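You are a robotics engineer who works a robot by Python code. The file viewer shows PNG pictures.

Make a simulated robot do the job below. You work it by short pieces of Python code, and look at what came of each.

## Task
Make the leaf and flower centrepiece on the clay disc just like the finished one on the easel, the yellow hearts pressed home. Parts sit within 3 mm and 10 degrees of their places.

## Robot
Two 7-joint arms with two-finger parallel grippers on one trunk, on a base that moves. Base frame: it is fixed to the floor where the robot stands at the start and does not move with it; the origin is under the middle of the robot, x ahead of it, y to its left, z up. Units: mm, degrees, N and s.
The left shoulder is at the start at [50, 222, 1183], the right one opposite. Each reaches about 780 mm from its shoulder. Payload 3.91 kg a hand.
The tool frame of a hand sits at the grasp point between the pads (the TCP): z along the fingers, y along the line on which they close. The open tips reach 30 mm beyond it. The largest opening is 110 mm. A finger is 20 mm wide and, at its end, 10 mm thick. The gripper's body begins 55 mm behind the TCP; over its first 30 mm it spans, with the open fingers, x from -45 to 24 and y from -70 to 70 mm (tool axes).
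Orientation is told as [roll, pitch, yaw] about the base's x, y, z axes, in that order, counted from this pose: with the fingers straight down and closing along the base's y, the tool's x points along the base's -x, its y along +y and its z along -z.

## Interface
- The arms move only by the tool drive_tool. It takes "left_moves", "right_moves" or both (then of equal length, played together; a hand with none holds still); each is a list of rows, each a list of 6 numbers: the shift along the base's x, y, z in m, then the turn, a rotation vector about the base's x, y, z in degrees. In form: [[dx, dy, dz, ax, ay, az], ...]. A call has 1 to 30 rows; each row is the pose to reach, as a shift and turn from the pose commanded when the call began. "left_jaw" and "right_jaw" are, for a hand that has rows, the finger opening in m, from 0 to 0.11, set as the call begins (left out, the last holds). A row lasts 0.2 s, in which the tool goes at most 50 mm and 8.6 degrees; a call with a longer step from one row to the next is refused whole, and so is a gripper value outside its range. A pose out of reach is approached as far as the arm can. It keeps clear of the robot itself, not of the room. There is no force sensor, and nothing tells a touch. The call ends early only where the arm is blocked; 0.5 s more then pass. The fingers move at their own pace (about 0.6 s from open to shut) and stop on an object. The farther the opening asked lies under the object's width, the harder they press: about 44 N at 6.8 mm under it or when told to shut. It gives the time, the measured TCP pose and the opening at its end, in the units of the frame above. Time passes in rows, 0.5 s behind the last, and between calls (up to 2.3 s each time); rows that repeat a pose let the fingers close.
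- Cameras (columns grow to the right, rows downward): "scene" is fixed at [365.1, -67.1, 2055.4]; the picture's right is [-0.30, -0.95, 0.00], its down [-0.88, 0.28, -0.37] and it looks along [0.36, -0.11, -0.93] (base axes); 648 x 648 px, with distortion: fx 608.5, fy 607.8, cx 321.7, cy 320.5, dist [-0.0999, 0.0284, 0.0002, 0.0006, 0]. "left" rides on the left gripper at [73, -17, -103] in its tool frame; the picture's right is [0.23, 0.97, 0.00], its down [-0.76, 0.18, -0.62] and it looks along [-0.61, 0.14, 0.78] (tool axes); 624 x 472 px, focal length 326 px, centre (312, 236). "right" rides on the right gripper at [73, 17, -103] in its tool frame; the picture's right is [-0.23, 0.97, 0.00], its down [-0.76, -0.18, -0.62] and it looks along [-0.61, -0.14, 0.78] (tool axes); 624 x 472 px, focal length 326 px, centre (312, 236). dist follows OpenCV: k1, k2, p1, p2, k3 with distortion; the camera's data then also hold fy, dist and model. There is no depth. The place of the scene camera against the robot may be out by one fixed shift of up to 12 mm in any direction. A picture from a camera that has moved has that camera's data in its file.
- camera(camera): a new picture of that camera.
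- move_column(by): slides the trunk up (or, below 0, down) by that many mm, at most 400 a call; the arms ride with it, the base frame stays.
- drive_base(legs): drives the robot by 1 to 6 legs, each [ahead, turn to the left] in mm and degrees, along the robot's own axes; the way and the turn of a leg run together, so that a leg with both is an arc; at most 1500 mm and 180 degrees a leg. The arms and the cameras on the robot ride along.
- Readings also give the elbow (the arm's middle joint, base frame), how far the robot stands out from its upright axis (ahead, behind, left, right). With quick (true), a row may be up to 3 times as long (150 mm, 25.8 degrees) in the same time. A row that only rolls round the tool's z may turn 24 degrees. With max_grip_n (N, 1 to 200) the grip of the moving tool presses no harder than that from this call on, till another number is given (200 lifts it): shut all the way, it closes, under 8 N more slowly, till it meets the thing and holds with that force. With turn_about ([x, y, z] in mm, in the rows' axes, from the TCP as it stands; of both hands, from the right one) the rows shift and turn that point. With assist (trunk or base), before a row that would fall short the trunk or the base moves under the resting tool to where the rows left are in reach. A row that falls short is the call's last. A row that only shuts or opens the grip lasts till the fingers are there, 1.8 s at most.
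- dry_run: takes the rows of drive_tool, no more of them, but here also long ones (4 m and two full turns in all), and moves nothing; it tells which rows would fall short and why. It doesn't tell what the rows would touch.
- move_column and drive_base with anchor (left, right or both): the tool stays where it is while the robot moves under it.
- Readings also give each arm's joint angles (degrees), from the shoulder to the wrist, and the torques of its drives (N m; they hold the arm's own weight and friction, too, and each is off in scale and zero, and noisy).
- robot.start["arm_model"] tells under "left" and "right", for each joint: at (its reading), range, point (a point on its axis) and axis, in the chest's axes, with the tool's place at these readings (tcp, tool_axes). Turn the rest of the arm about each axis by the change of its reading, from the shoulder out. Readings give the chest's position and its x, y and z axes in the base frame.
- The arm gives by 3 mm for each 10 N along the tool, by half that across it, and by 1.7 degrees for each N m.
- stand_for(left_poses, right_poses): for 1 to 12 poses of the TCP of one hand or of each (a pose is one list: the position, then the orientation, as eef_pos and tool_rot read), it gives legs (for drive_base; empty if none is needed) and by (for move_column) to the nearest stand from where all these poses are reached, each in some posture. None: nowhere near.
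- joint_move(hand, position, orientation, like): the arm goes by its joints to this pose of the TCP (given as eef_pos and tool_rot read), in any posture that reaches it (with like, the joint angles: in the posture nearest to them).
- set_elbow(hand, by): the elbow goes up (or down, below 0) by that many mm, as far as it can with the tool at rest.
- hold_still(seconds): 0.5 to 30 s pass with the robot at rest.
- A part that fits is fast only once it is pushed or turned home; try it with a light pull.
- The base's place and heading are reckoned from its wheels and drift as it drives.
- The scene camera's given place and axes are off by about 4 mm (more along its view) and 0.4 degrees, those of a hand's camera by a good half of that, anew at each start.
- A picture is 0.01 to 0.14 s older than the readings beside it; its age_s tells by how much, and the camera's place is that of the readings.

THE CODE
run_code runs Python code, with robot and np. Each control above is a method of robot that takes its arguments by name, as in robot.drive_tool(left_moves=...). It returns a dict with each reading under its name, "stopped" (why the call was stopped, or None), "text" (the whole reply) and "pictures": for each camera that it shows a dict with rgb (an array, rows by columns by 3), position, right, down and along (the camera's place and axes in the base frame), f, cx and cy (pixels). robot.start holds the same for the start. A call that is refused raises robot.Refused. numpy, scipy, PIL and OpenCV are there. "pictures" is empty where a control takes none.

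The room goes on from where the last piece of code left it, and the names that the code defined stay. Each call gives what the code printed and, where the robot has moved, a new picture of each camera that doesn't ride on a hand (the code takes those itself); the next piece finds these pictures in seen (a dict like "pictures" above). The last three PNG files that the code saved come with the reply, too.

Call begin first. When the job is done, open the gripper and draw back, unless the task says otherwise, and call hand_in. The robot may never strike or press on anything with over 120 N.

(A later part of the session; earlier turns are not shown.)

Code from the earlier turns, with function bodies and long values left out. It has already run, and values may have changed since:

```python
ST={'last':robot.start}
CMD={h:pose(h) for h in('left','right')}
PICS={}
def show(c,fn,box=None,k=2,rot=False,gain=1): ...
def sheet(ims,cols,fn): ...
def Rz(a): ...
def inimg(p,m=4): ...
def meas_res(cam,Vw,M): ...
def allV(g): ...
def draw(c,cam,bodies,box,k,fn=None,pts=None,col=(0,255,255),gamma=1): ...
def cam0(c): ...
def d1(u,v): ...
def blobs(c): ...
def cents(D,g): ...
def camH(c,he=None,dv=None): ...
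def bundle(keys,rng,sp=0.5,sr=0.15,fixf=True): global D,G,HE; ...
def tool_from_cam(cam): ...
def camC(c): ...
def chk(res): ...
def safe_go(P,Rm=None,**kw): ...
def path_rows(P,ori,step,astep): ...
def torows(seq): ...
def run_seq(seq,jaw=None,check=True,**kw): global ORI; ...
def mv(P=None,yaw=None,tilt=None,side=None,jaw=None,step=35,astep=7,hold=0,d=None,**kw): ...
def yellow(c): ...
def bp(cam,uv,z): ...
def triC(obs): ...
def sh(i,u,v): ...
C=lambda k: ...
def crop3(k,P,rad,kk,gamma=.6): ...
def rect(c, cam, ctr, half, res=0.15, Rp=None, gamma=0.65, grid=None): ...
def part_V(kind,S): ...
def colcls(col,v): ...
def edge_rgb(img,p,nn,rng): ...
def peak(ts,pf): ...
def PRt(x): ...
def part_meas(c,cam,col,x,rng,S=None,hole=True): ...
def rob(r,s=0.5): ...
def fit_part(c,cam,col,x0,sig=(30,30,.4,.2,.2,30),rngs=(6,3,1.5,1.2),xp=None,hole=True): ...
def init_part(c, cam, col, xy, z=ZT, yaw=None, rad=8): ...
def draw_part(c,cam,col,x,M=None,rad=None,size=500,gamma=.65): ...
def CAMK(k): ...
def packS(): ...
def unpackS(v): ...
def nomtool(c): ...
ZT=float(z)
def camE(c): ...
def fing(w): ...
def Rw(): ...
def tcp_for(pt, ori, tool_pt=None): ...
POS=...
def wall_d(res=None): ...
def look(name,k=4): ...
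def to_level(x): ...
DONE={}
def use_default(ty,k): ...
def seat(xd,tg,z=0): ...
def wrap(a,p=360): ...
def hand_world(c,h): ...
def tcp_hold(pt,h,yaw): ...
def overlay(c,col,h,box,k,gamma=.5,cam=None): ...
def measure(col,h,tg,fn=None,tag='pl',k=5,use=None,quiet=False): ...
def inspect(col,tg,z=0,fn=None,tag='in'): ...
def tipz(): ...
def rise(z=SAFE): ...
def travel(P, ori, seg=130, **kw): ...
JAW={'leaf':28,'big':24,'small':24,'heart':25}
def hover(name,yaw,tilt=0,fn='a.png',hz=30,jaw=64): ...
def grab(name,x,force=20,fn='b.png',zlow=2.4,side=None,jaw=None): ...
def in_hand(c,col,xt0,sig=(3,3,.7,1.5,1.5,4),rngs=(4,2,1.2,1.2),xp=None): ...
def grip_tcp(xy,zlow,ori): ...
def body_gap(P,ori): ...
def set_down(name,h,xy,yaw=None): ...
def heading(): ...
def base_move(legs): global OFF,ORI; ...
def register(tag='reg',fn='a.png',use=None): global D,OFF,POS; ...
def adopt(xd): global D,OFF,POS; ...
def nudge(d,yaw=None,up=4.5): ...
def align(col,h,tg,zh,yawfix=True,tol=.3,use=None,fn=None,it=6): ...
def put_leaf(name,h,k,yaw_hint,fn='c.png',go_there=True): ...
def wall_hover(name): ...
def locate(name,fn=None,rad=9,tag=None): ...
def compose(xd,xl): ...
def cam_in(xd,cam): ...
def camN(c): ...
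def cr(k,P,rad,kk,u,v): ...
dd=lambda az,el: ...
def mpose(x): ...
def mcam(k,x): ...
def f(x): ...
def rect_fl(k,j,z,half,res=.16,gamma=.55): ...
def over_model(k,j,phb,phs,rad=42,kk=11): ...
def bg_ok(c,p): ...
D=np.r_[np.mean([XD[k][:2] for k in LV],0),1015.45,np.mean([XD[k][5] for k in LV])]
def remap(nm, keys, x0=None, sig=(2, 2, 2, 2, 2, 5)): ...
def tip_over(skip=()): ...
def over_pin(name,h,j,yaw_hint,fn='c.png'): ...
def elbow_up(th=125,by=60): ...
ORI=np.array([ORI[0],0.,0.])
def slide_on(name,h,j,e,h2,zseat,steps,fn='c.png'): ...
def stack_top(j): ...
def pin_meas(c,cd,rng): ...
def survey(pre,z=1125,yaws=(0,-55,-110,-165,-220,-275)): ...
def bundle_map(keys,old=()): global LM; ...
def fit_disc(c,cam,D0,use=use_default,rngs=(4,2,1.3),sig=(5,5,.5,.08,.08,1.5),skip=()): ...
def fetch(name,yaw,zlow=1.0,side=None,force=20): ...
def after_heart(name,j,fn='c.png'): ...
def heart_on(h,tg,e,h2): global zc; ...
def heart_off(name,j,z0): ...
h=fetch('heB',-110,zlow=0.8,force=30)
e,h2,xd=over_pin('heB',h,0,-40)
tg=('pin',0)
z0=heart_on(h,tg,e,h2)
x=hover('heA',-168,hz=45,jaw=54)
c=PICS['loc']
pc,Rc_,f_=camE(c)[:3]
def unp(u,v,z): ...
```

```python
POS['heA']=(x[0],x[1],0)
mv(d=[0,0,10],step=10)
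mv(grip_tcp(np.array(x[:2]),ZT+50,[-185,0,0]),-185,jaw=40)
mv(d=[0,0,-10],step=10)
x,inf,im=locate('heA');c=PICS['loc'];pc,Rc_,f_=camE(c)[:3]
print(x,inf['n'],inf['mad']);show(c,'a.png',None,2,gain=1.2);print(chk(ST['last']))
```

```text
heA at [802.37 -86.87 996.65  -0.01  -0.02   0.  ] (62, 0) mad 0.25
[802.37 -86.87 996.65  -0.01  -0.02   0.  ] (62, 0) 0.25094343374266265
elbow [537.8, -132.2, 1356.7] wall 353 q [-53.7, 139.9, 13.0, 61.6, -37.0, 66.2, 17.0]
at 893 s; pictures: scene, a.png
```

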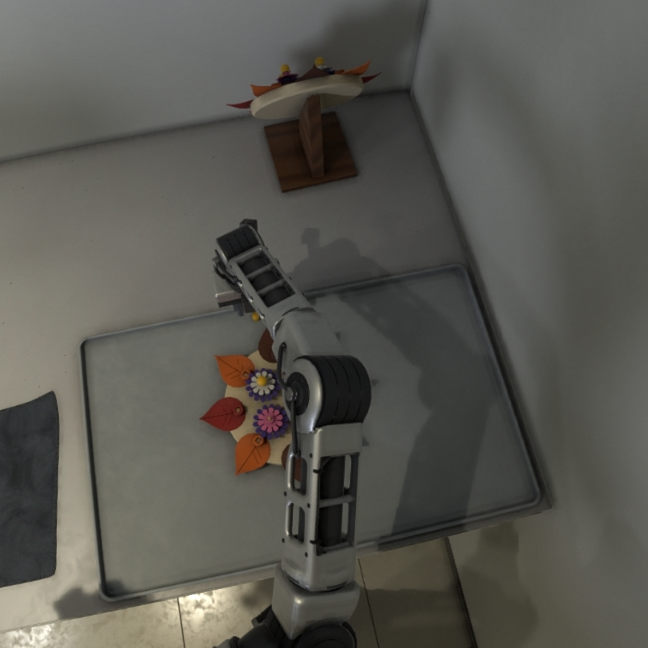

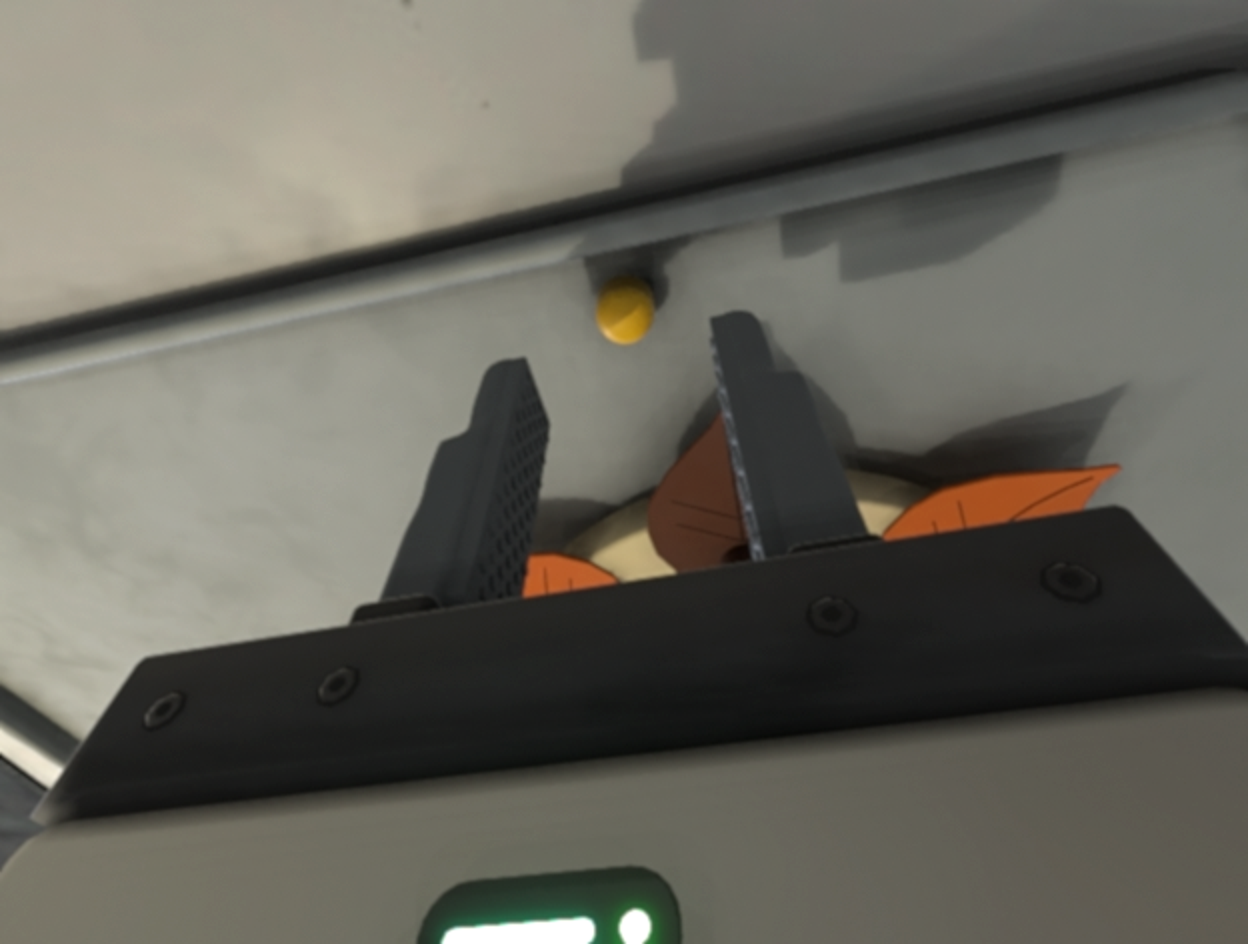

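```python
mv(jaw=JAW['heart'],hold=2);h=grab('heA',x,zlow=0.8,force=30);print(h,chk(ST['last']))
```

```text
pre [ -0.05  -0.01 -29.75   0.     0.02 185.  ] (80, 0) 0.29 vs plan [-0.05 -0.01  0.02  0.    0.02  0.  ]
w 15.2 held [  0.25   0.19 -29.75   0.     0.02 185.  ] (70, 0) 0.43
lifted, change [-0.09 -0.1   0.23  0.09  0.17  0.  ] (68, 0) w 15.2
[  0.25   0.19 -29.75   0.     0.02 185.  ] elbow [526.1, -140.5, 1372.5] wall 343 q [-49.2, 138.9, 16.7, 59.9, -40.7, 73.9, 18.2]
at 901 s; pictures: scene, b.png
```

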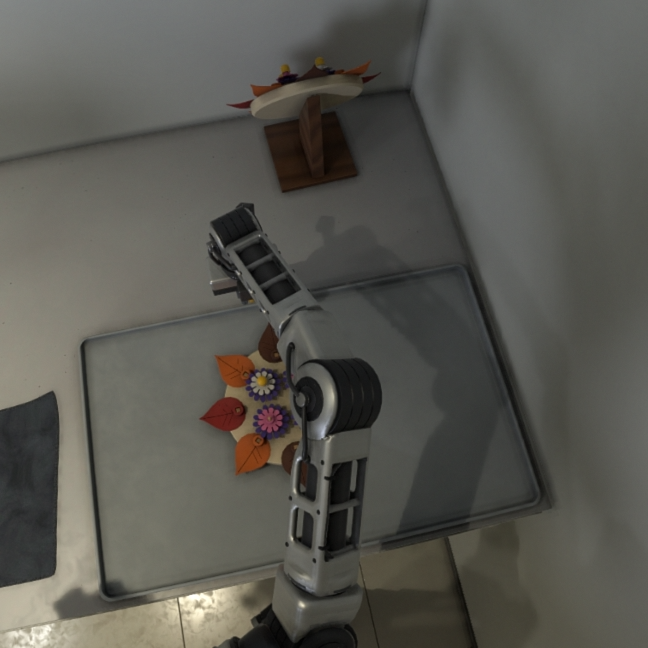

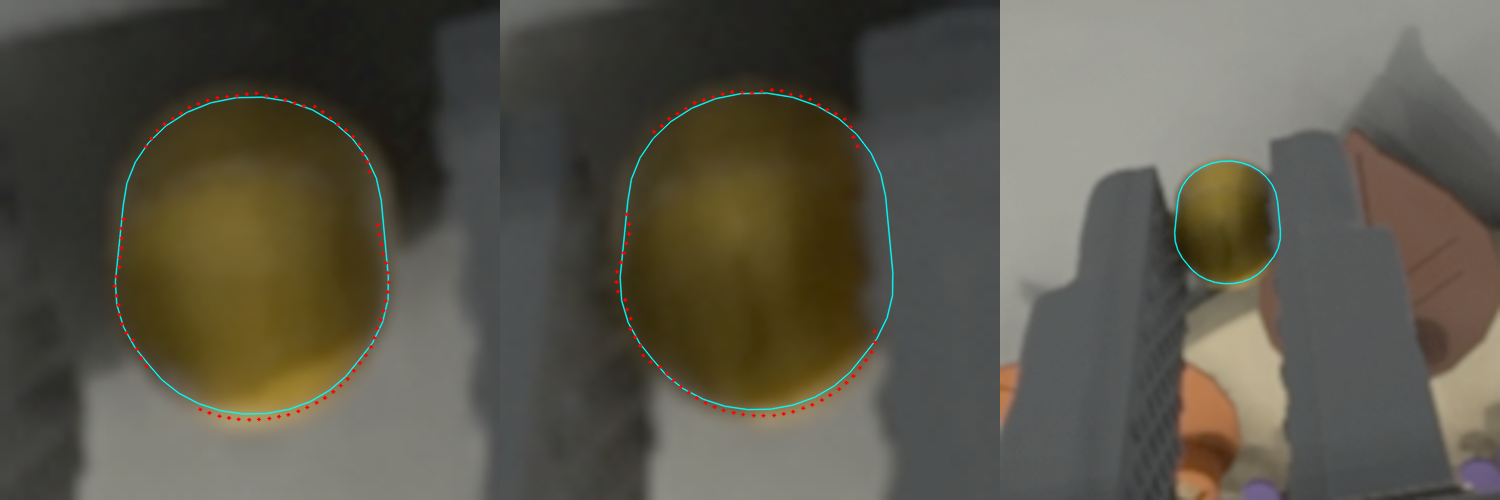

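```python
e,h2,xd=over_pin('heA',h,1,-215);tg=('pin',1);print(e,h2-h)
```

```text
elbow [406.4, -220.9, 1424.5] wall 250 q [-7.7, 131.7, -6.1, 121.2, -57.5, 58.5, 79.3]
disc [ 627.03  -93.47 1015.73   -5.04] n 1000 10 mad 0.20 sd [0.04 0.04 0.09] | slip [-0.18 -0.23 -0.13  0.06 -0.02  0.  ] (62, 0) | err [ -0.35  -0.13 -50.86] yaw 160.01
disc [ 627.23  -93.44 1015.96   -5.02] n 1010 10 mad 0.19 sd [0.04 0.04 0.09] | slip [-0.29 -0.15 -0.01  0.07 -0.01  0.  ] (67, 0) | err [  0.22  -0.19 -46.28] yaw 159.99
[  0.22  -0.19 -46.28] [-0.29 -0.15 -0.01  0.07 -0.01  0.  ]
at 906 s; pictures: scene, c.png
```

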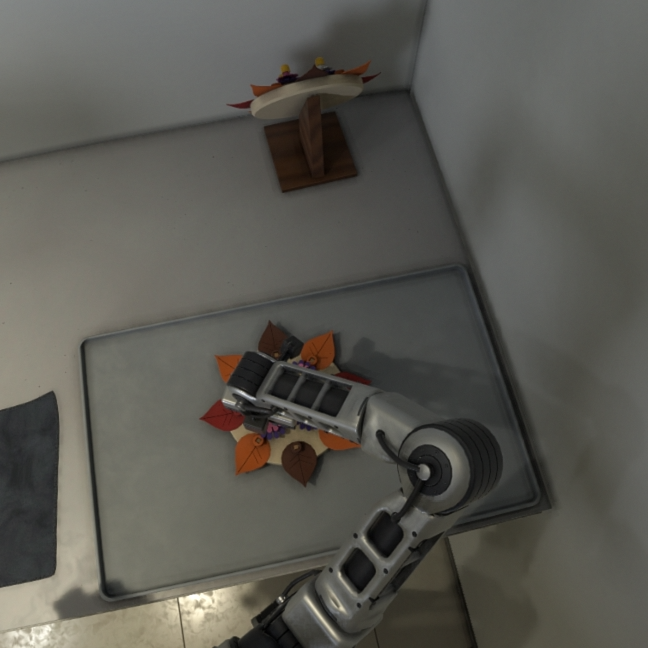

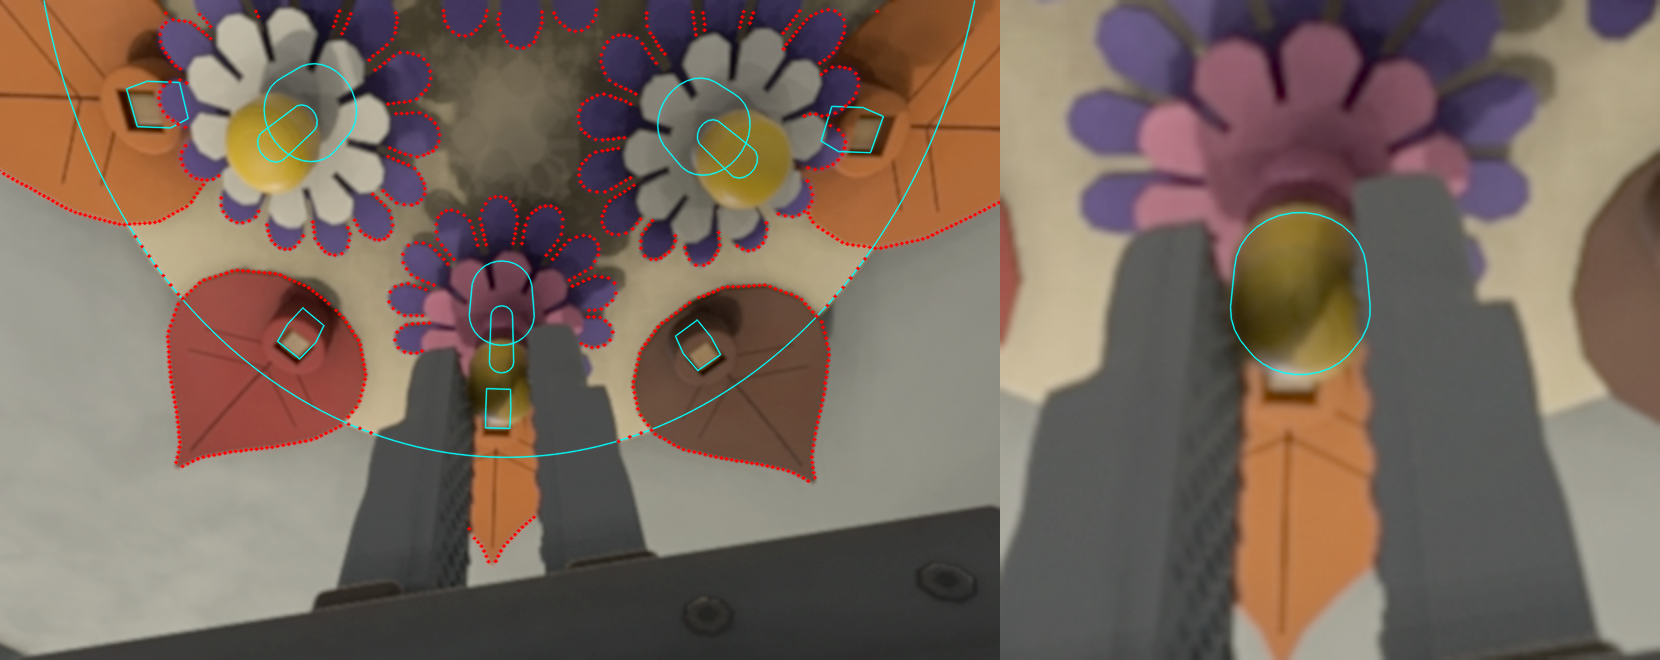

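```python
z0=heart_on(h,tg,e,h2)
```

```text
cmd 42 meas 42.46 xy [0.74 0.64] slip [ 0.04 -0.11  0.  ] tcp [597.6, -58.1, 1087.1] cmdz 1087.51
cmd 40 meas 40.44 xy [0.4  0.44] slip [-0.11  0.04  0.17] tcp [599.1, -59.2, 1085.3] cmdz 1085.51
cmd 38.5 meas 38.34 xy [0.37 0.39] slip [ 0.   -0.04  0.2 ] tcp [598.5, -58.5, 1084.0] cmdz 1084.01
cmd 37 meas 37.18 xy [0.33 0.39] slip [ 0.03 -0.07  0.21] tcp [598.0, -58.4, 1083.3] cmdz 1082.51
cmd 35.5 meas 36.29 xy [0.41 0.32] slip [ 0.04 -0.07  0.21] tcp [598.5, -59.7, 1082.8] cmdz 1081.01
cmd 33.5 meas 36.08 xy [0.44 0.3 ] slip [ 0.06 -0.13  0.17] tcp [598.4, -59.7, 1082.6] cmdz 1079.01
cmd 31.5 meas 35.97 xy [0.36 0.24] slip [ 0.06 -0.08  0.2 ] tcp [598.4, -59.5, 1082.5] cmdz 1077.01
pull: meas 36.63 slip [ 0.05 -0.08  0.21] tcp [598.7, -59.5, 1083.1] cmdz 1082.50
pull: meas 36.67 slip [ 0.05 -0.05  0.23] tcp [598.7, -59.5, 1083.1] cmdz 1083.70
pull: meas 39.51 slip [-0.09 -0.03  0.21] tcp [598.0, -58.7, 1084.8] cmdz 1084.70
at 914 s; pictures: scene, c.png
```

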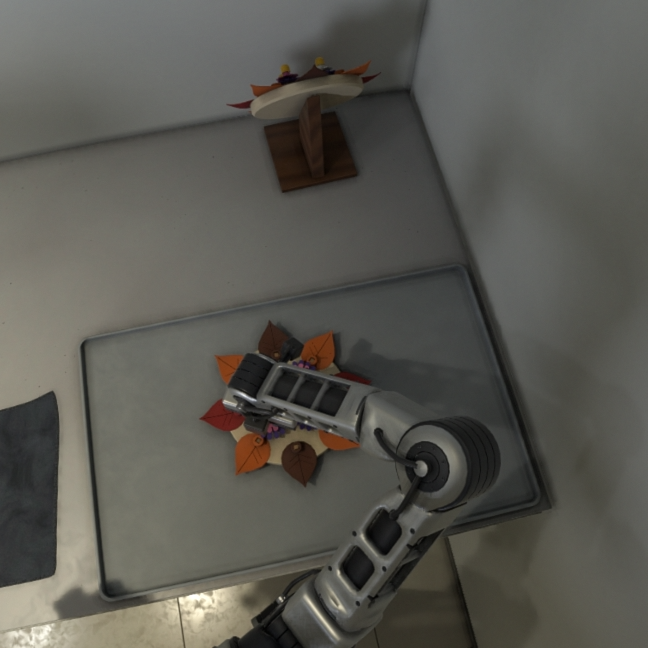

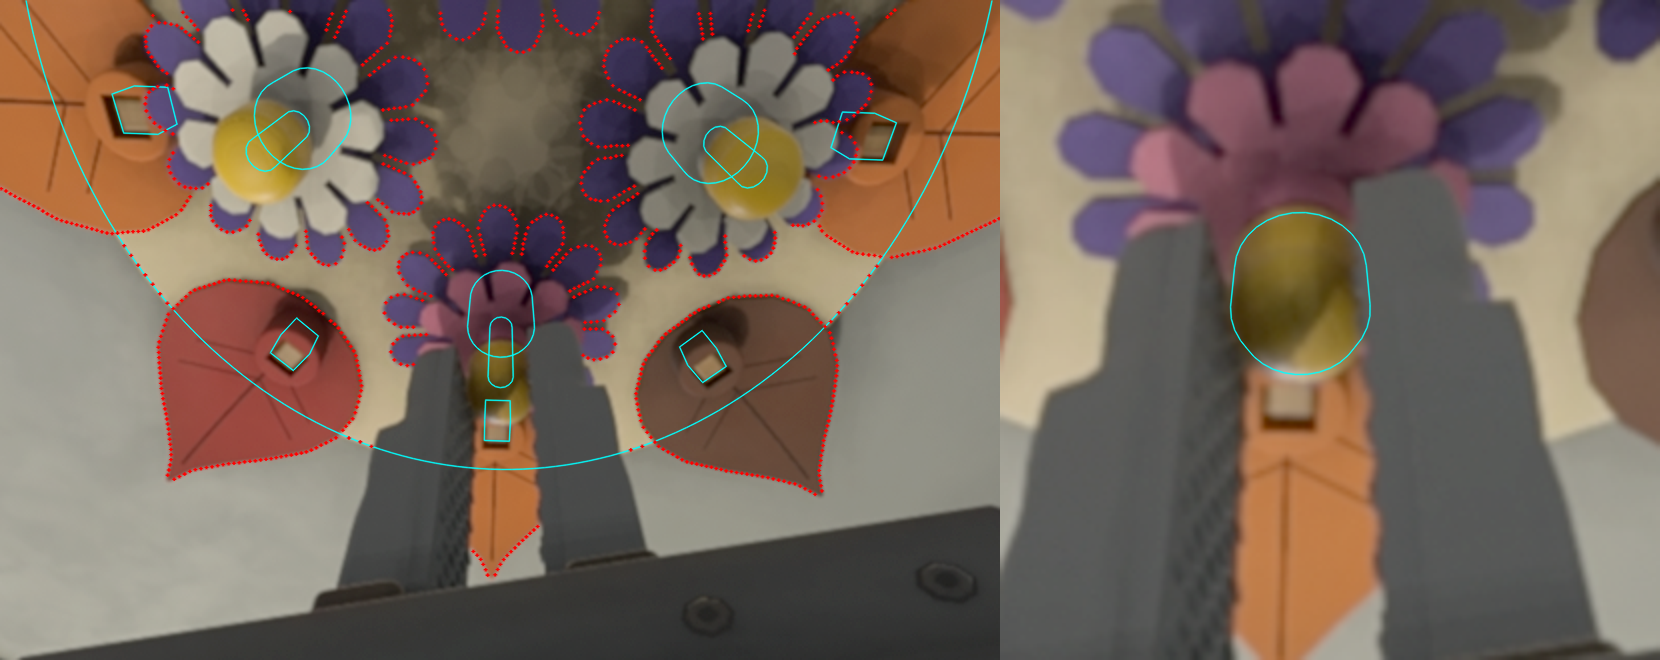

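```python
zc=31.5+CMD['right'][0][2]-1077.01
def goz(z,hold=2,step=1.):
    global zc
    res=mv(d=[0,0,z-zc],step=step,hold=hold);zc=z
    e,ey,h3,xd=measure('he',h,tg,fn='c.png',quiet=True)
    print('cmd %.1f'%z,'meas %.2f'%-e[2],'xy',e[:2],'slip',(h3-h2)[:3],'tcp',res['right_eef_pos'],res['right_joint torques'][:4]);return -e[2]
for z in (38,37.2,38.2,37,35.5,33,31,29.5,33,36.6,37.8): goz(z)
```

```text
cmd 38.0 meas 38.52 xy [0.43 0.45] slip [0.01 0.01 0.18] tcp [597.9, -59.4, 1084.4] [4.63, 6.48, 2.75, -2.6]
cmd 37.2 meas 37.37 xy [0.39 0.39] slip [ 0.02 -0.04  0.22] tcp [598.9, -58.3, 1083.7] [4.74, 7.0, 3.19, -2.64]
cmd 38.2 meas 38.30 xy [0.43 0.33] slip [ 0.01 -0.07  0.21] tcp [598.1, -58.1, 1084.3] [5.13, 6.95, 3.42, -2.76]
cmd 37.0 meas 37.32 xy [0.37 0.29] slip [ 0.04 -0.04  0.17] tcp [598.5, -59.0, 1082.8] [4.64, 6.21, 3.2, -2.6]
cmd 35.5 meas 36.23 xy [0.41 0.3 ] slip [ 0.04 -0.06  0.23] tcp [599.3, -57.9, 1081.3] [4.77, 6.61, 3.29, -2.67]
cmd 33.0 meas 35.98 xy [0.34 0.14] slip [ 0.04 -0.1   0.21] tcp [599.3, -57.7, 1081.1] [3.34, 6.08, 2.45, -1.65]
cmd 31.0 meas 35.84 xy [0.32 0.03] slip [ 0.05 -0.08  0.19] tcp [599.2, -57.6, 1081.0] [2.4, 5.47, 1.99, -1.26]
cmd 29.5 meas 35.75 xy [ 0.23 -0.12] slip [ 0.11 -0.11  0.18] tcp [599.3, -57.4, 1081.0] [2.15, 5.11, 1.57, -0.96]
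cmd 33.0 meas 35.98 xy [0.24 0.09] slip [ 0.11 -0.15  0.21] tcp [599.4, -57.7, 1081.1] [3.14, 5.68, 2.0, -2.06]
cmd 36.6 meas 36.25 xy [0.25 0.24] slip [ 0.1  -0.15  0.21] tcp [599.4, -57.8, 1081.3] [4.76, 6.44, 3.5, -2.63]
cmd 37.8 meas 37.85 xy [0.3  0.26] slip [ 0.03 -0.05  0.2 ] tcp [599.3, -58.0, 1083.0] [4.56, 6.95, 3.31, -2.55]
at 924 s; pictures: scene, c.png
```

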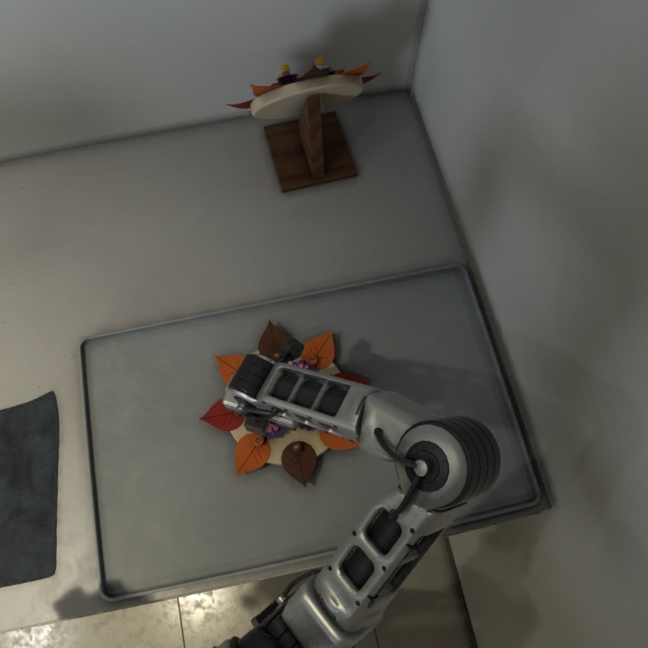

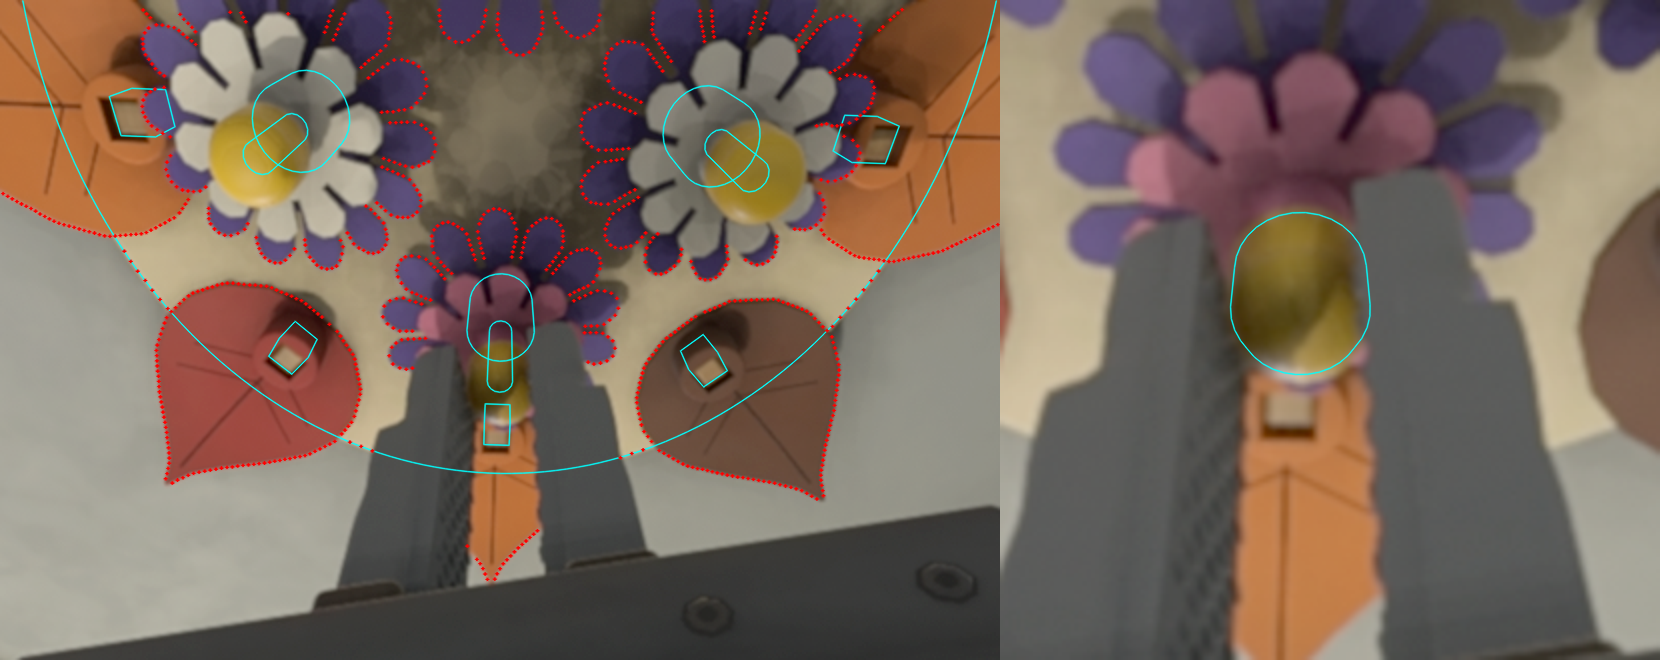

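```python
mv(d=[0,0,48-zc],step=2.);zc=48
e,ey,h3,xd=measure('he',h,tg,fn='c.png')
h=h.copy();h[:2]=(h[:2]+h3[:2])/2
e,h2,xd=align('he',h,tg,46.5,yawfix=False,fn='c.png');zc=-e[2]
for z in (42,40,38.5,37,35.5,33.5,31.5): m=goz(z,hold=1)
goz(36.9,step=1.5);goz(37.7,step=1.5)
```

```text
disc [ 627.78  -93.36 1015.47   -5.04] n 1004 10 mad 0.22 sd [0.04 0.04 0.09] | slip [-0.23 -0.23 -0.1   0.05 -0.01  0.  ] (63, 0) | err [  0.59   0.18 -48.25] yaw 159.97
disc [ 627.78  -93.35 1015.47   -5.04] n 1004 10 mad 0.21 sd [0.04 0.04 0.09] | slip [-0.11 -0.1  -0.09  0.05 -0.01  0.  ] (63, 0) | err [  0.43   0.16 -48.25] yaw 159.97
disc [ 627.81  -93.1  1015.87   -5.05] n 1015 10 mad 0.22 sd [0.04 0.04 0.09] | slip [-0.13 -0.17 -0.13  0.04 -0.01  0.  ] (67, 0) | err [  0.15   0.08 -46.21] yaw 159.98
cmd 42.0 meas 42.45 xy [0.14 0.12] slip [0.03 0.02 0.09] tcp [597.7, -57.3, 1087.5] [4.38, 6.47, 3.19, -2.59]
cmd 40.0 meas 39.93 xy [0.1 0.2] slip [-0.09  0.06  0.26] tcp [598.3, -57.4, 1084.7] [4.61, 6.26, 3.4, -2.51]
cmd 38.5 meas 38.77 xy [0.13 0.2 ] slip [-0.02  0.09  0.3 ] tcp [599.0, -58.2, 1083.9] [4.76, 6.22, 3.21, -2.64]
cmd 37.0 meas 37.25 xy [0.18 0.17] slip [0.03 0.08 0.3 ] tcp [598.6, -58.5, 1082.4] [4.62, 6.32, 3.19, -2.88]
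cmd 35.5 meas 36.17 xy [0.17 0.1 ] slip [0.03 0.05 0.29] tcp [597.6, -57.6, 1082.0] [4.28, 6.39, 3.16, -2.72]
cmd 33.5 meas 35.98 xy [0.17 0.01] slip [ 0.05 -0.06  0.29] tcp [597.6, -57.5, 1081.9] [2.78, 6.12, 2.57, -1.76]
cmd 31.5 meas 35.94 xy [ 0.07 -0.05] slip [0.04 0.03 0.3 ] tcp [597.6, -57.4, 1081.9] [2.72, 5.41, 2.3, -1.54]
cmd 36.9 meas 36.65 xy [-0.03  0.21] slip [0.   0.11 0.37] tcp [597.8, -57.6, 1082.4] [4.66, 6.24, 3.17, -2.4]
cmd 37.7 meas 36.67 xy [-0.03  0.21] slip [0.05 0.12 0.35] tcp [597.9, -57.6, 1082.4] [5.05, 6.93, 3.73, -3.21]
at 935 s; pictures: scene, c.png
```

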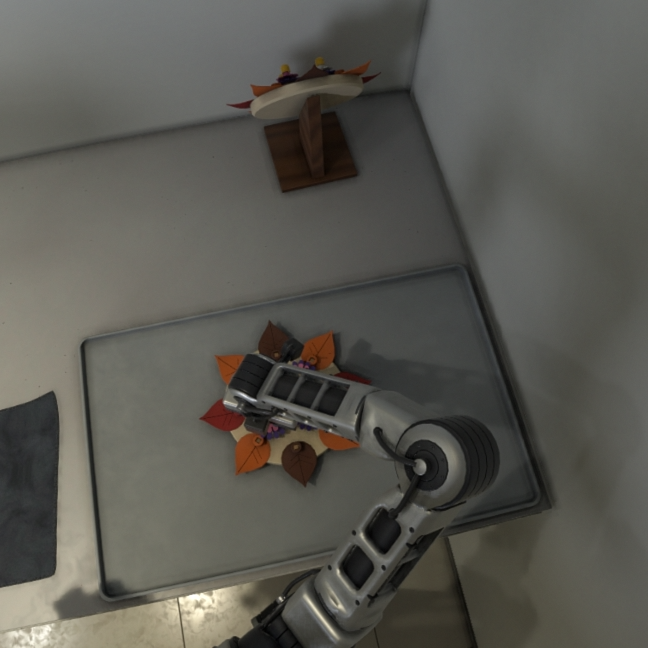

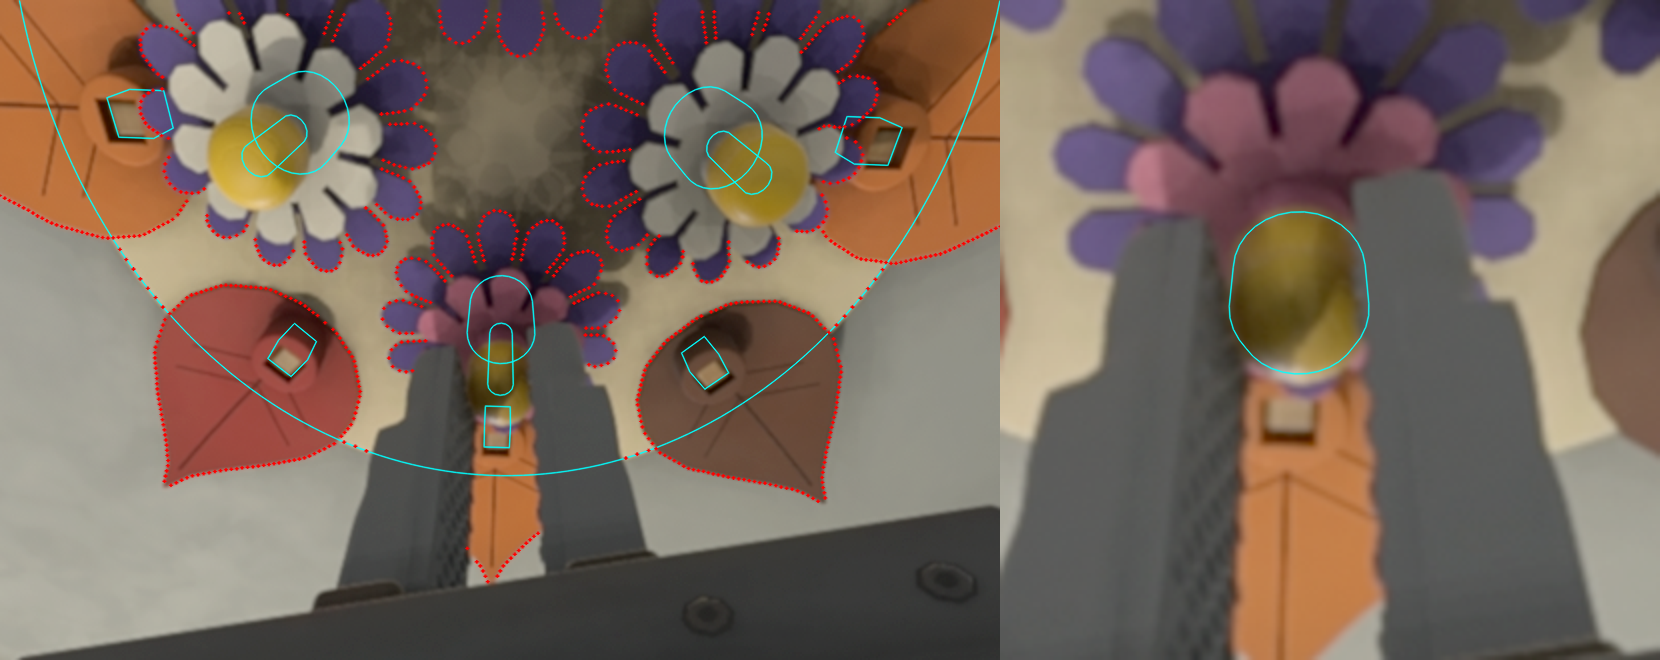

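```python
goz(33.1,step=1.5,hold=1);goz(36.3,step=1.6,hold=1);goz(37.7,step=1.5);goz(36.4,step=1.5)
```

```text
cmd 33.1 meas 36.52 xy [-0.01  0.19] slip [0.05 0.01 0.33] tcp [597.8, -57.6, 1082.4] [3.41, 5.7, 2.36, -2.02]
cmd 36.3 meas 36.64 xy [-0.05  0.26] slip [0.06 0.12 0.37] tcp [597.9, -57.6, 1082.5] [5.14, 6.13, 3.02, -2.49]
cmd 37.7 meas 36.69 xy [-0.06  0.27] slip [0.06 0.04 0.31] tcp [597.9, -57.7, 1082.5] [5.04, 6.78, 3.68, -3.13]
cmd 36.4 meas 36.64 xy [-0.04  0.25] slip [0.07 0.08 0.35] tcp [597.9, -57.6, 1082.5] [5.28, 7.0, 2.97, -2.89]
at 938 s; pictures: scene, c.png
```

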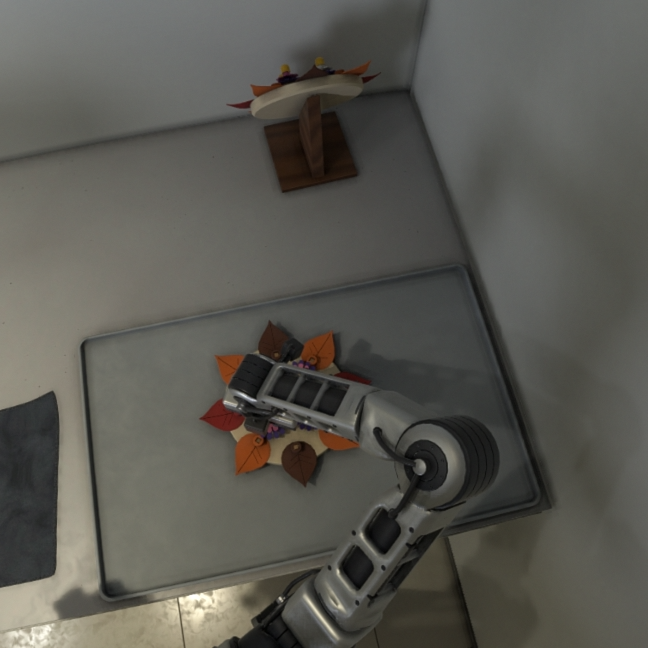

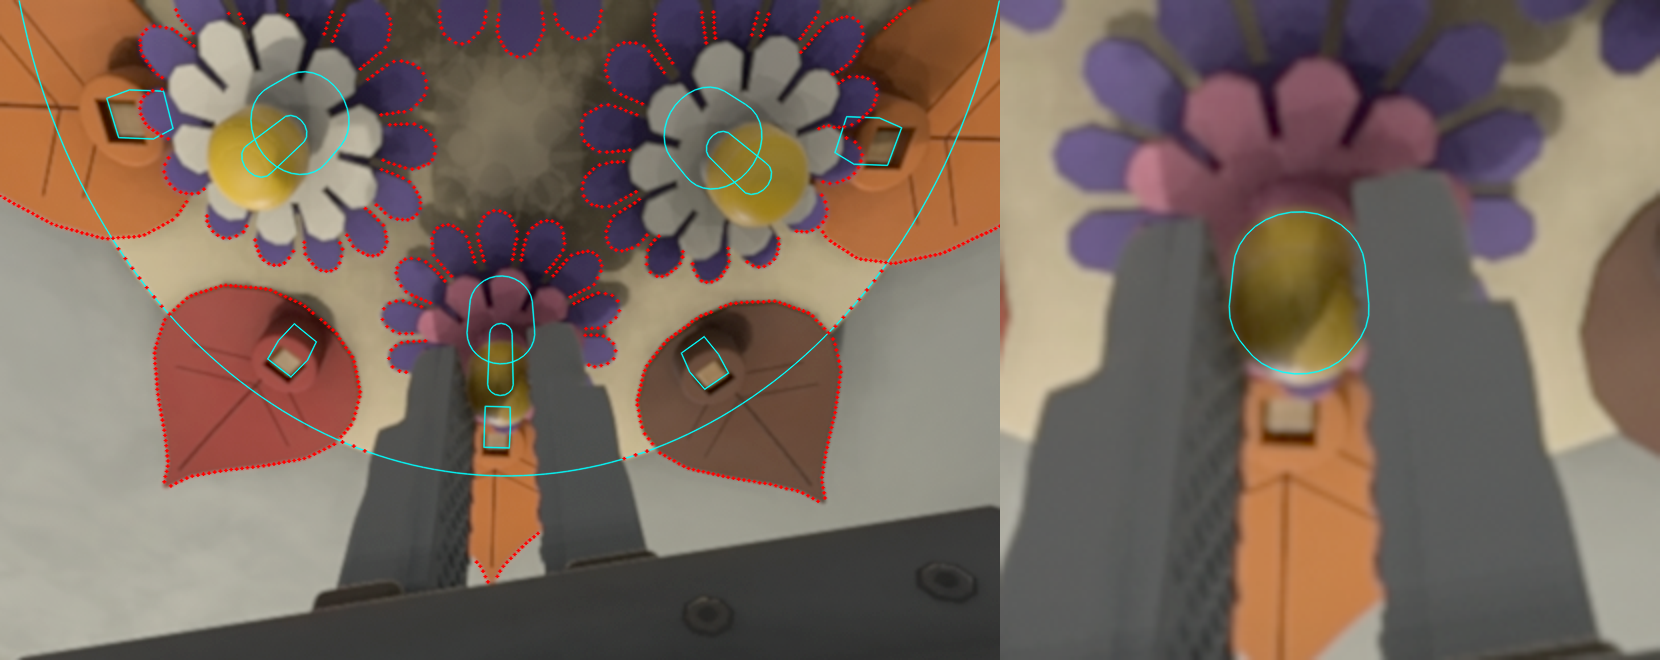

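```python
mv(jaw=24,hold=2);DONE.setdefault(('pin',1),[]).append('heA')
after_heart('heA',1)
ks=survey('f')
sheet([show(PICS[k],None,None,0.9,gain=1.15) for k in ks],3,'a.png')
print(chk(ST['last']))
```

```text
heA off [ 0.34 -0.31  0.1 ] z 37.104900790825624 tilt [-0.95 -2.09] [77, 76]
raised elbow [393.2, -260.3, 1386.5] wall 209 q [0.6, 121.1, -6.8, 112.8, -62.5, 73.5, -31.3]
elbow [418.3, -278.5, 1335.7] wall 194 q [-7.8, 109.2, 10.0, 109.9, -71.5, 85.3, -136.0]
at 959 s; pictures: scene, c.png, a.png
```

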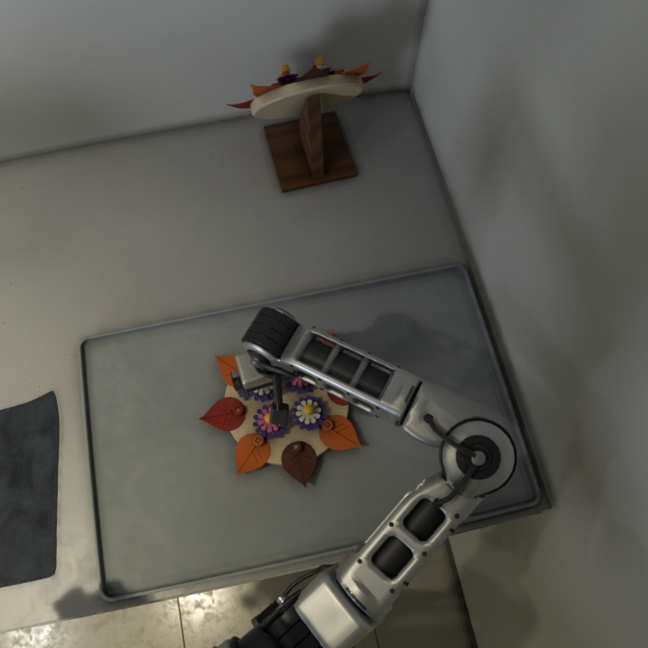

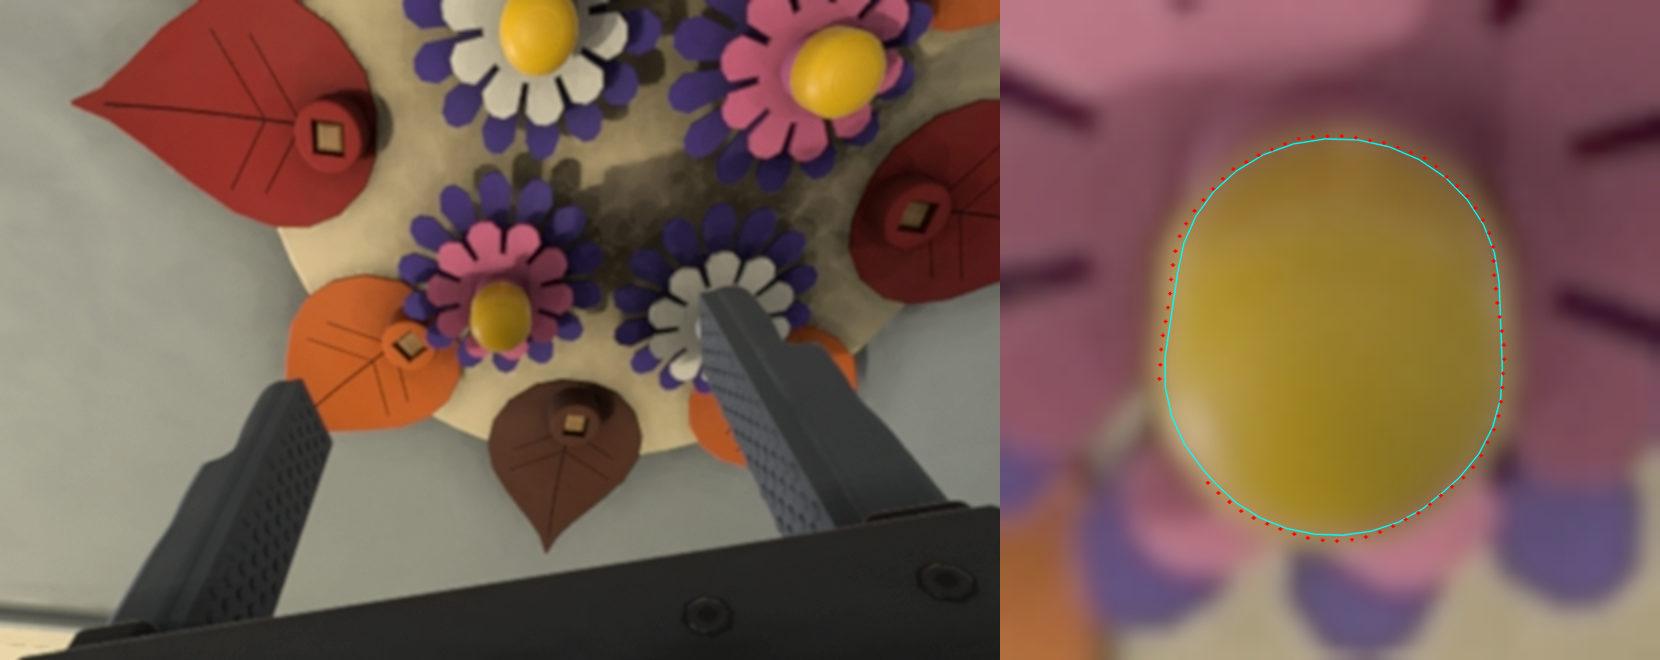

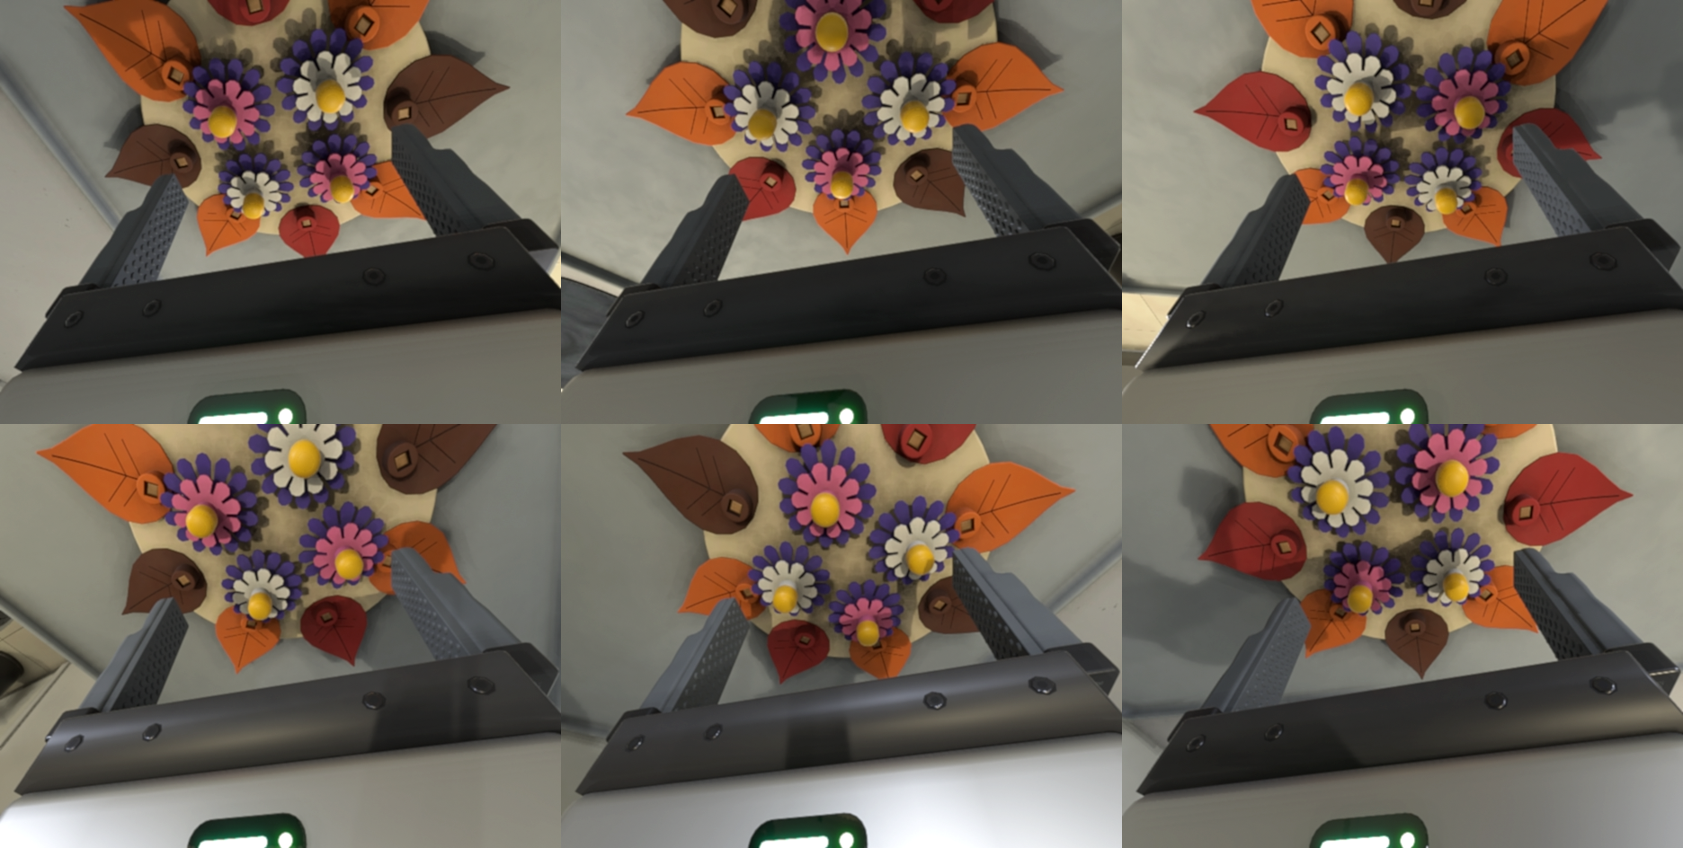

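```python
XD=bundle_map(ks)
```

```text
('peg', 0) brB off [ 0.2  -0.03  0.9 ] tilt [-0.22 -0.09] yaw -0.5 change [-0.12  0.02  0.12] 381
('peg', 1) orD off [-0.07  0.18  1.52] tilt [-0.7  0.5] yaw -0.3 change [-0.07 -0.07  0.09] 341
('peg', 2) rdA off [ 0.13 -0.13  1.11] tilt [-0.28  0.04] yaw 0.3 change [ 0.   -0.02  0.08] 416
('peg', 3) orB off [0.2  0.23 1.51] tilt [-0.65 -0.91] yaw 0.1 change [ 0.14 -0.19  0.05] 259
('peg', 4) brA off [-0.1  -0.49  0.96] tilt [-0.05 -0.14] yaw 0.5 change [0.06 0.1  0.01] 493
('peg', 5) orC off [0.18 0.07 1.94] tilt [ 1.08 -1.25] yaw 0.3 change [0.14 0.16 0.1 ] 311
('peg', 6) rdB off [-0.26 -0.19  1.07] tilt [-0.12 -0.03] yaw 0.4 change [0.09 0.18 0.11] 422
('peg', 7) orA off [0.34 0.31 1.44] tilt [-0.15  0.54] yaw -0.5 change [-0.05  0.09  0.08] 334
('pin', 0) puB off [ 0.26  0.12 17.16] tilt [ 0.12 -0.36] yaw 14.1 change [ 0.05 -0.03  0.12] 859
('pin', 0) whA off [ 0.34 -0.1  27.61] tilt [ 0.37 -0.25] yaw 16.1 change [-0.35 -0.21 -0.36] 466
('pin', 0) heB off [-0.03 -0.03 37.11] tilt [0.29 0.51] yaw 0.0 change [ 0.08 -0.11 -0.22] 452
('pin', 1) puA off [ 0.17 -0.09 17.08] tilt [0.29 0.14] yaw 10.5 change [0.29 0.17 0.1 ] 946
('pin', 1) pkB off [ 0.46  0.38 27.44] tilt [-1.17  0.59] yaw 21.2 change [0.33 0.26 0.32] 252
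('pin', 1) heA off [ 0.15 -0.02 37.04] tilt [ 0.22 -0.19] yaw 360.0 change [-0.19  0.29 -0.06] 464
('pin', 2) puD off [ 0.08 -0.31 17.17] tilt [-0.32  0.17] yaw 14.0 change [-0.14  0.2   0.03] 887
('pin', 2) whB off [-0.05  0.15 27.57] tilt [-0.65  0.24] yaw 16.1 change [-0.41  0.28 -0.57] 470
('pin', 2) heC off [ 0.21  0.03 37.23] tilt [-0.52 -1.09] yaw 0.0 change [-0.1   0.06  0.13] 433
('pin', 3) puC off [-0.16  0.31 17.15] tilt [-0.06 -0.26] yaw 10.2 change [-0.03  0.13 -0.02] 882
('pin', 3) pkA off [-0.23  0.32 27.46] tilt [-2.05 -0.44] yaw 20.7 change [-0.12 -0.03 -0.33] 229
('pin', 3) heD off [ 0.03  0.18 37.13] tilt [ 0.64 -0.36] yaw 0.0 change [ 0.13 -0.2  -0.38] 465
bias [0.18 0.  ] pin pts [0, 0, 0, 0, 0, 0] disc [ 628.01  -92.98 1015.84   -0.     -0.     -5.03]
at 959 s; pictures: none, as the robot has not moved
```

```python
for k,c_ in PICS.items():
    try: print(k,np.round(c_['position']),np.round(c_['along'],2))
    except Exception as ex: print(k,'?')
```

```text
room1 [ 325.  125. 1449.] [ 0.98 -0.2   0.05]
room2 [ 349.   72. 1449.] [0.78 0.62 0.05]
self1 [ 554.  111. 1402.] [-0.62 -0.09 -0.78]
m1 [ 976.   73. 1540.] [ 0.12 -0.66 -0.74]
m2 [ 978.  -86. 1541.] [ 0.17 -0.43 -0.89]
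m3 [ 973. -183. 1516.] [ 0.23 -0.23 -0.95]
m4 [ 937. -140. 1413.] [ 0.37 -0.46 -0.81]
m5 [ 961. -130. 1460.] [ 0.26 -0.44 -0.86]
m6 [1048.  100. 1279.] [ 0.01 -0.95 -0.31]
d0 [ 665.  -30. 1252.] [-0.21 -0.59 -0.78]
d1 [ 664.  -29. 1207.] [-0.2  -0.59 -0.78]
c0 [ 728.  -38. 1253.] [-0.56 -0.28 -0.78]
c1 [ 711. -114. 1214.] [-0.59  0.2  -0.78]
c2 [ 690. -176. 1253.] [-0.28  0.55 -0.78]
c3 [ 641. -146. 1202.] [-0.07  0.62 -0.78]
c4 [ 746. -116. 1211.] [-0.77  0.21 -0.6 ]
c5 [ 720.  -43. 1237.] [-0.42 -0.17 -0.89]
c6 [ 640.   -2. 1234.] [ 0.   -0.61 -0.79]
c7 [ 689.    0. 1185.] [-0.38 -0.74 -0.55]
c8 [ 595.   -9. 1205.] [ 0.28 -0.56 -0.78]
c9 [ 544.  -66. 1254.] [ 0.59 -0.19 -0.78]
c10 [ 570. -111. 1207.] [ 0.6   0.18 -0.78]
c11 [ 576.  -14. 1258.] [ 0.27 -0.33 -0.91]
c12 [ 671.   32. 1293.] [-0.21 -0.59 -0.78]
p0 [ 776. -182. 1178.] [-0.2  -0.59 -0.78]
p1 [ 836. -262. 1178.] [-0.59  0.21 -0.78]
p2 [ 680. -201. 1177.] [ 0.59 -0.2  -0.78]
p3 [ 618. -266. 1178.] [ 0.59 -0.2  -0.78]
p4 [ 665. -211. 1178.] [-0.21 -0.59 -0.78]
w0 [ 666. -211. 1301.] [-0.21 -0.59 -0.78]
f18 [ 716. -130. 1254.] [-0.21 -0.59 -0.78]
f0 [ 603. -181. 1227.] [ 0.2   0.59 -0.78]
loc [ 873. -112. 1170.] [-0.59  0.2  -0.78]
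g0 [ 874. -112. 1129.] [-0.59  0.19 -0.78]
g1 [ 874. -112. 1129.] [-0.59  0.19 -0.78]
g2 [ 872. -111. 1218.] [-0.59  0.19 -0.78]
pl [ 648. -115. 1186.] [-0.42  0.47 -0.78]
r0 [ 642.  -78. 1150.] [ 0.59 -0.19 -0.78]
in [ 617.  -26. 1203.] [ 0.61 -0.12 -0.78]
reg [ 682. -132. 1229.] [-0.52  0.35 -0.78]
L0 [ 529.  -79. 1237.] [ 0.61 -0.14 -0.78]
L1 [ 603.  -30. 1237.] [ 0.23 -0.58 -0.78]
L2 [ 678.   -9. 1237.] [-0.35 -0.52 -0.78]
L3 [ 696.  -94. 1238.] [-0.62 -0.02 -0.78]
L4 [ 691. -170. 1238.] [-0.37  0.5  -0.78]
L5 [ 604. -161. 1237.] [ 0.2   0.59 -0.78]
pr [ 629. -117. 1161.] [-0.56 -0.28 -0.78]
q0 [ 648. -114. 1219.] [-0.42  0.47 -0.78]
q1 [ 673.  -57. 1218.] [-0.62 -0.02 -0.78]
S0 [ 538.  -78. 1228.] [ 0.61 -0.14 -0.78]
S1 [ 606.  -34. 1228.] [ 0.22 -0.58 -0.78]
S2 [ 674.  -16. 1227.] [-0.35 -0.52 -0.78]
S3 [ 692.  -96. 1228.] [-0.62 -0.01 -0.78]
S4 [ 686. -164. 1227.] [-0.37  0.5  -0.78]
S5 [ 604. -156. 1229.] [ 0.2   0.59 -0.78]
f1 [ 664. -148. 1229.] [-0.37  0.5  -0.78]
f2 [ 717.  -88. 1227.] [-0.62 -0.02 -0.78]
f3 [ 664.  -41. 1228.] [-0.35 -0.52 -0.78]
f4 [ 590.  -13. 1227.] [ 0.23 -0.58 -0.78]
f5 [ 564.  -77. 1228.] [ 0.6  -0.15 -0.78]
at 959 s; pictures: none, as the robot has not moved
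```

```python
elbow_up()
travel([D[0]-20,D[1]-10,1200],[-80,0,0],jaw=110)
c=look('fin',4);print(chk(ST['last']))
ims=[show(PICS['m4'],None,None,1.3,gain=1.2),show(PICS['m3'],None,None,1.3,gain=1.2),show(c,None,None,1.3,gain=1.2),show(PICS['m6'],None,None,1.3,gain=1.2)]
sheet(ims,2,'a.png')
```

```text
elbow [371.0, -272.4, 1387.9] wall 195 q [9.6, 120.6, -0.9, 110.4, -58.3, 88.4, -61.0]
at 962 s; pictures: scene, a.png
```

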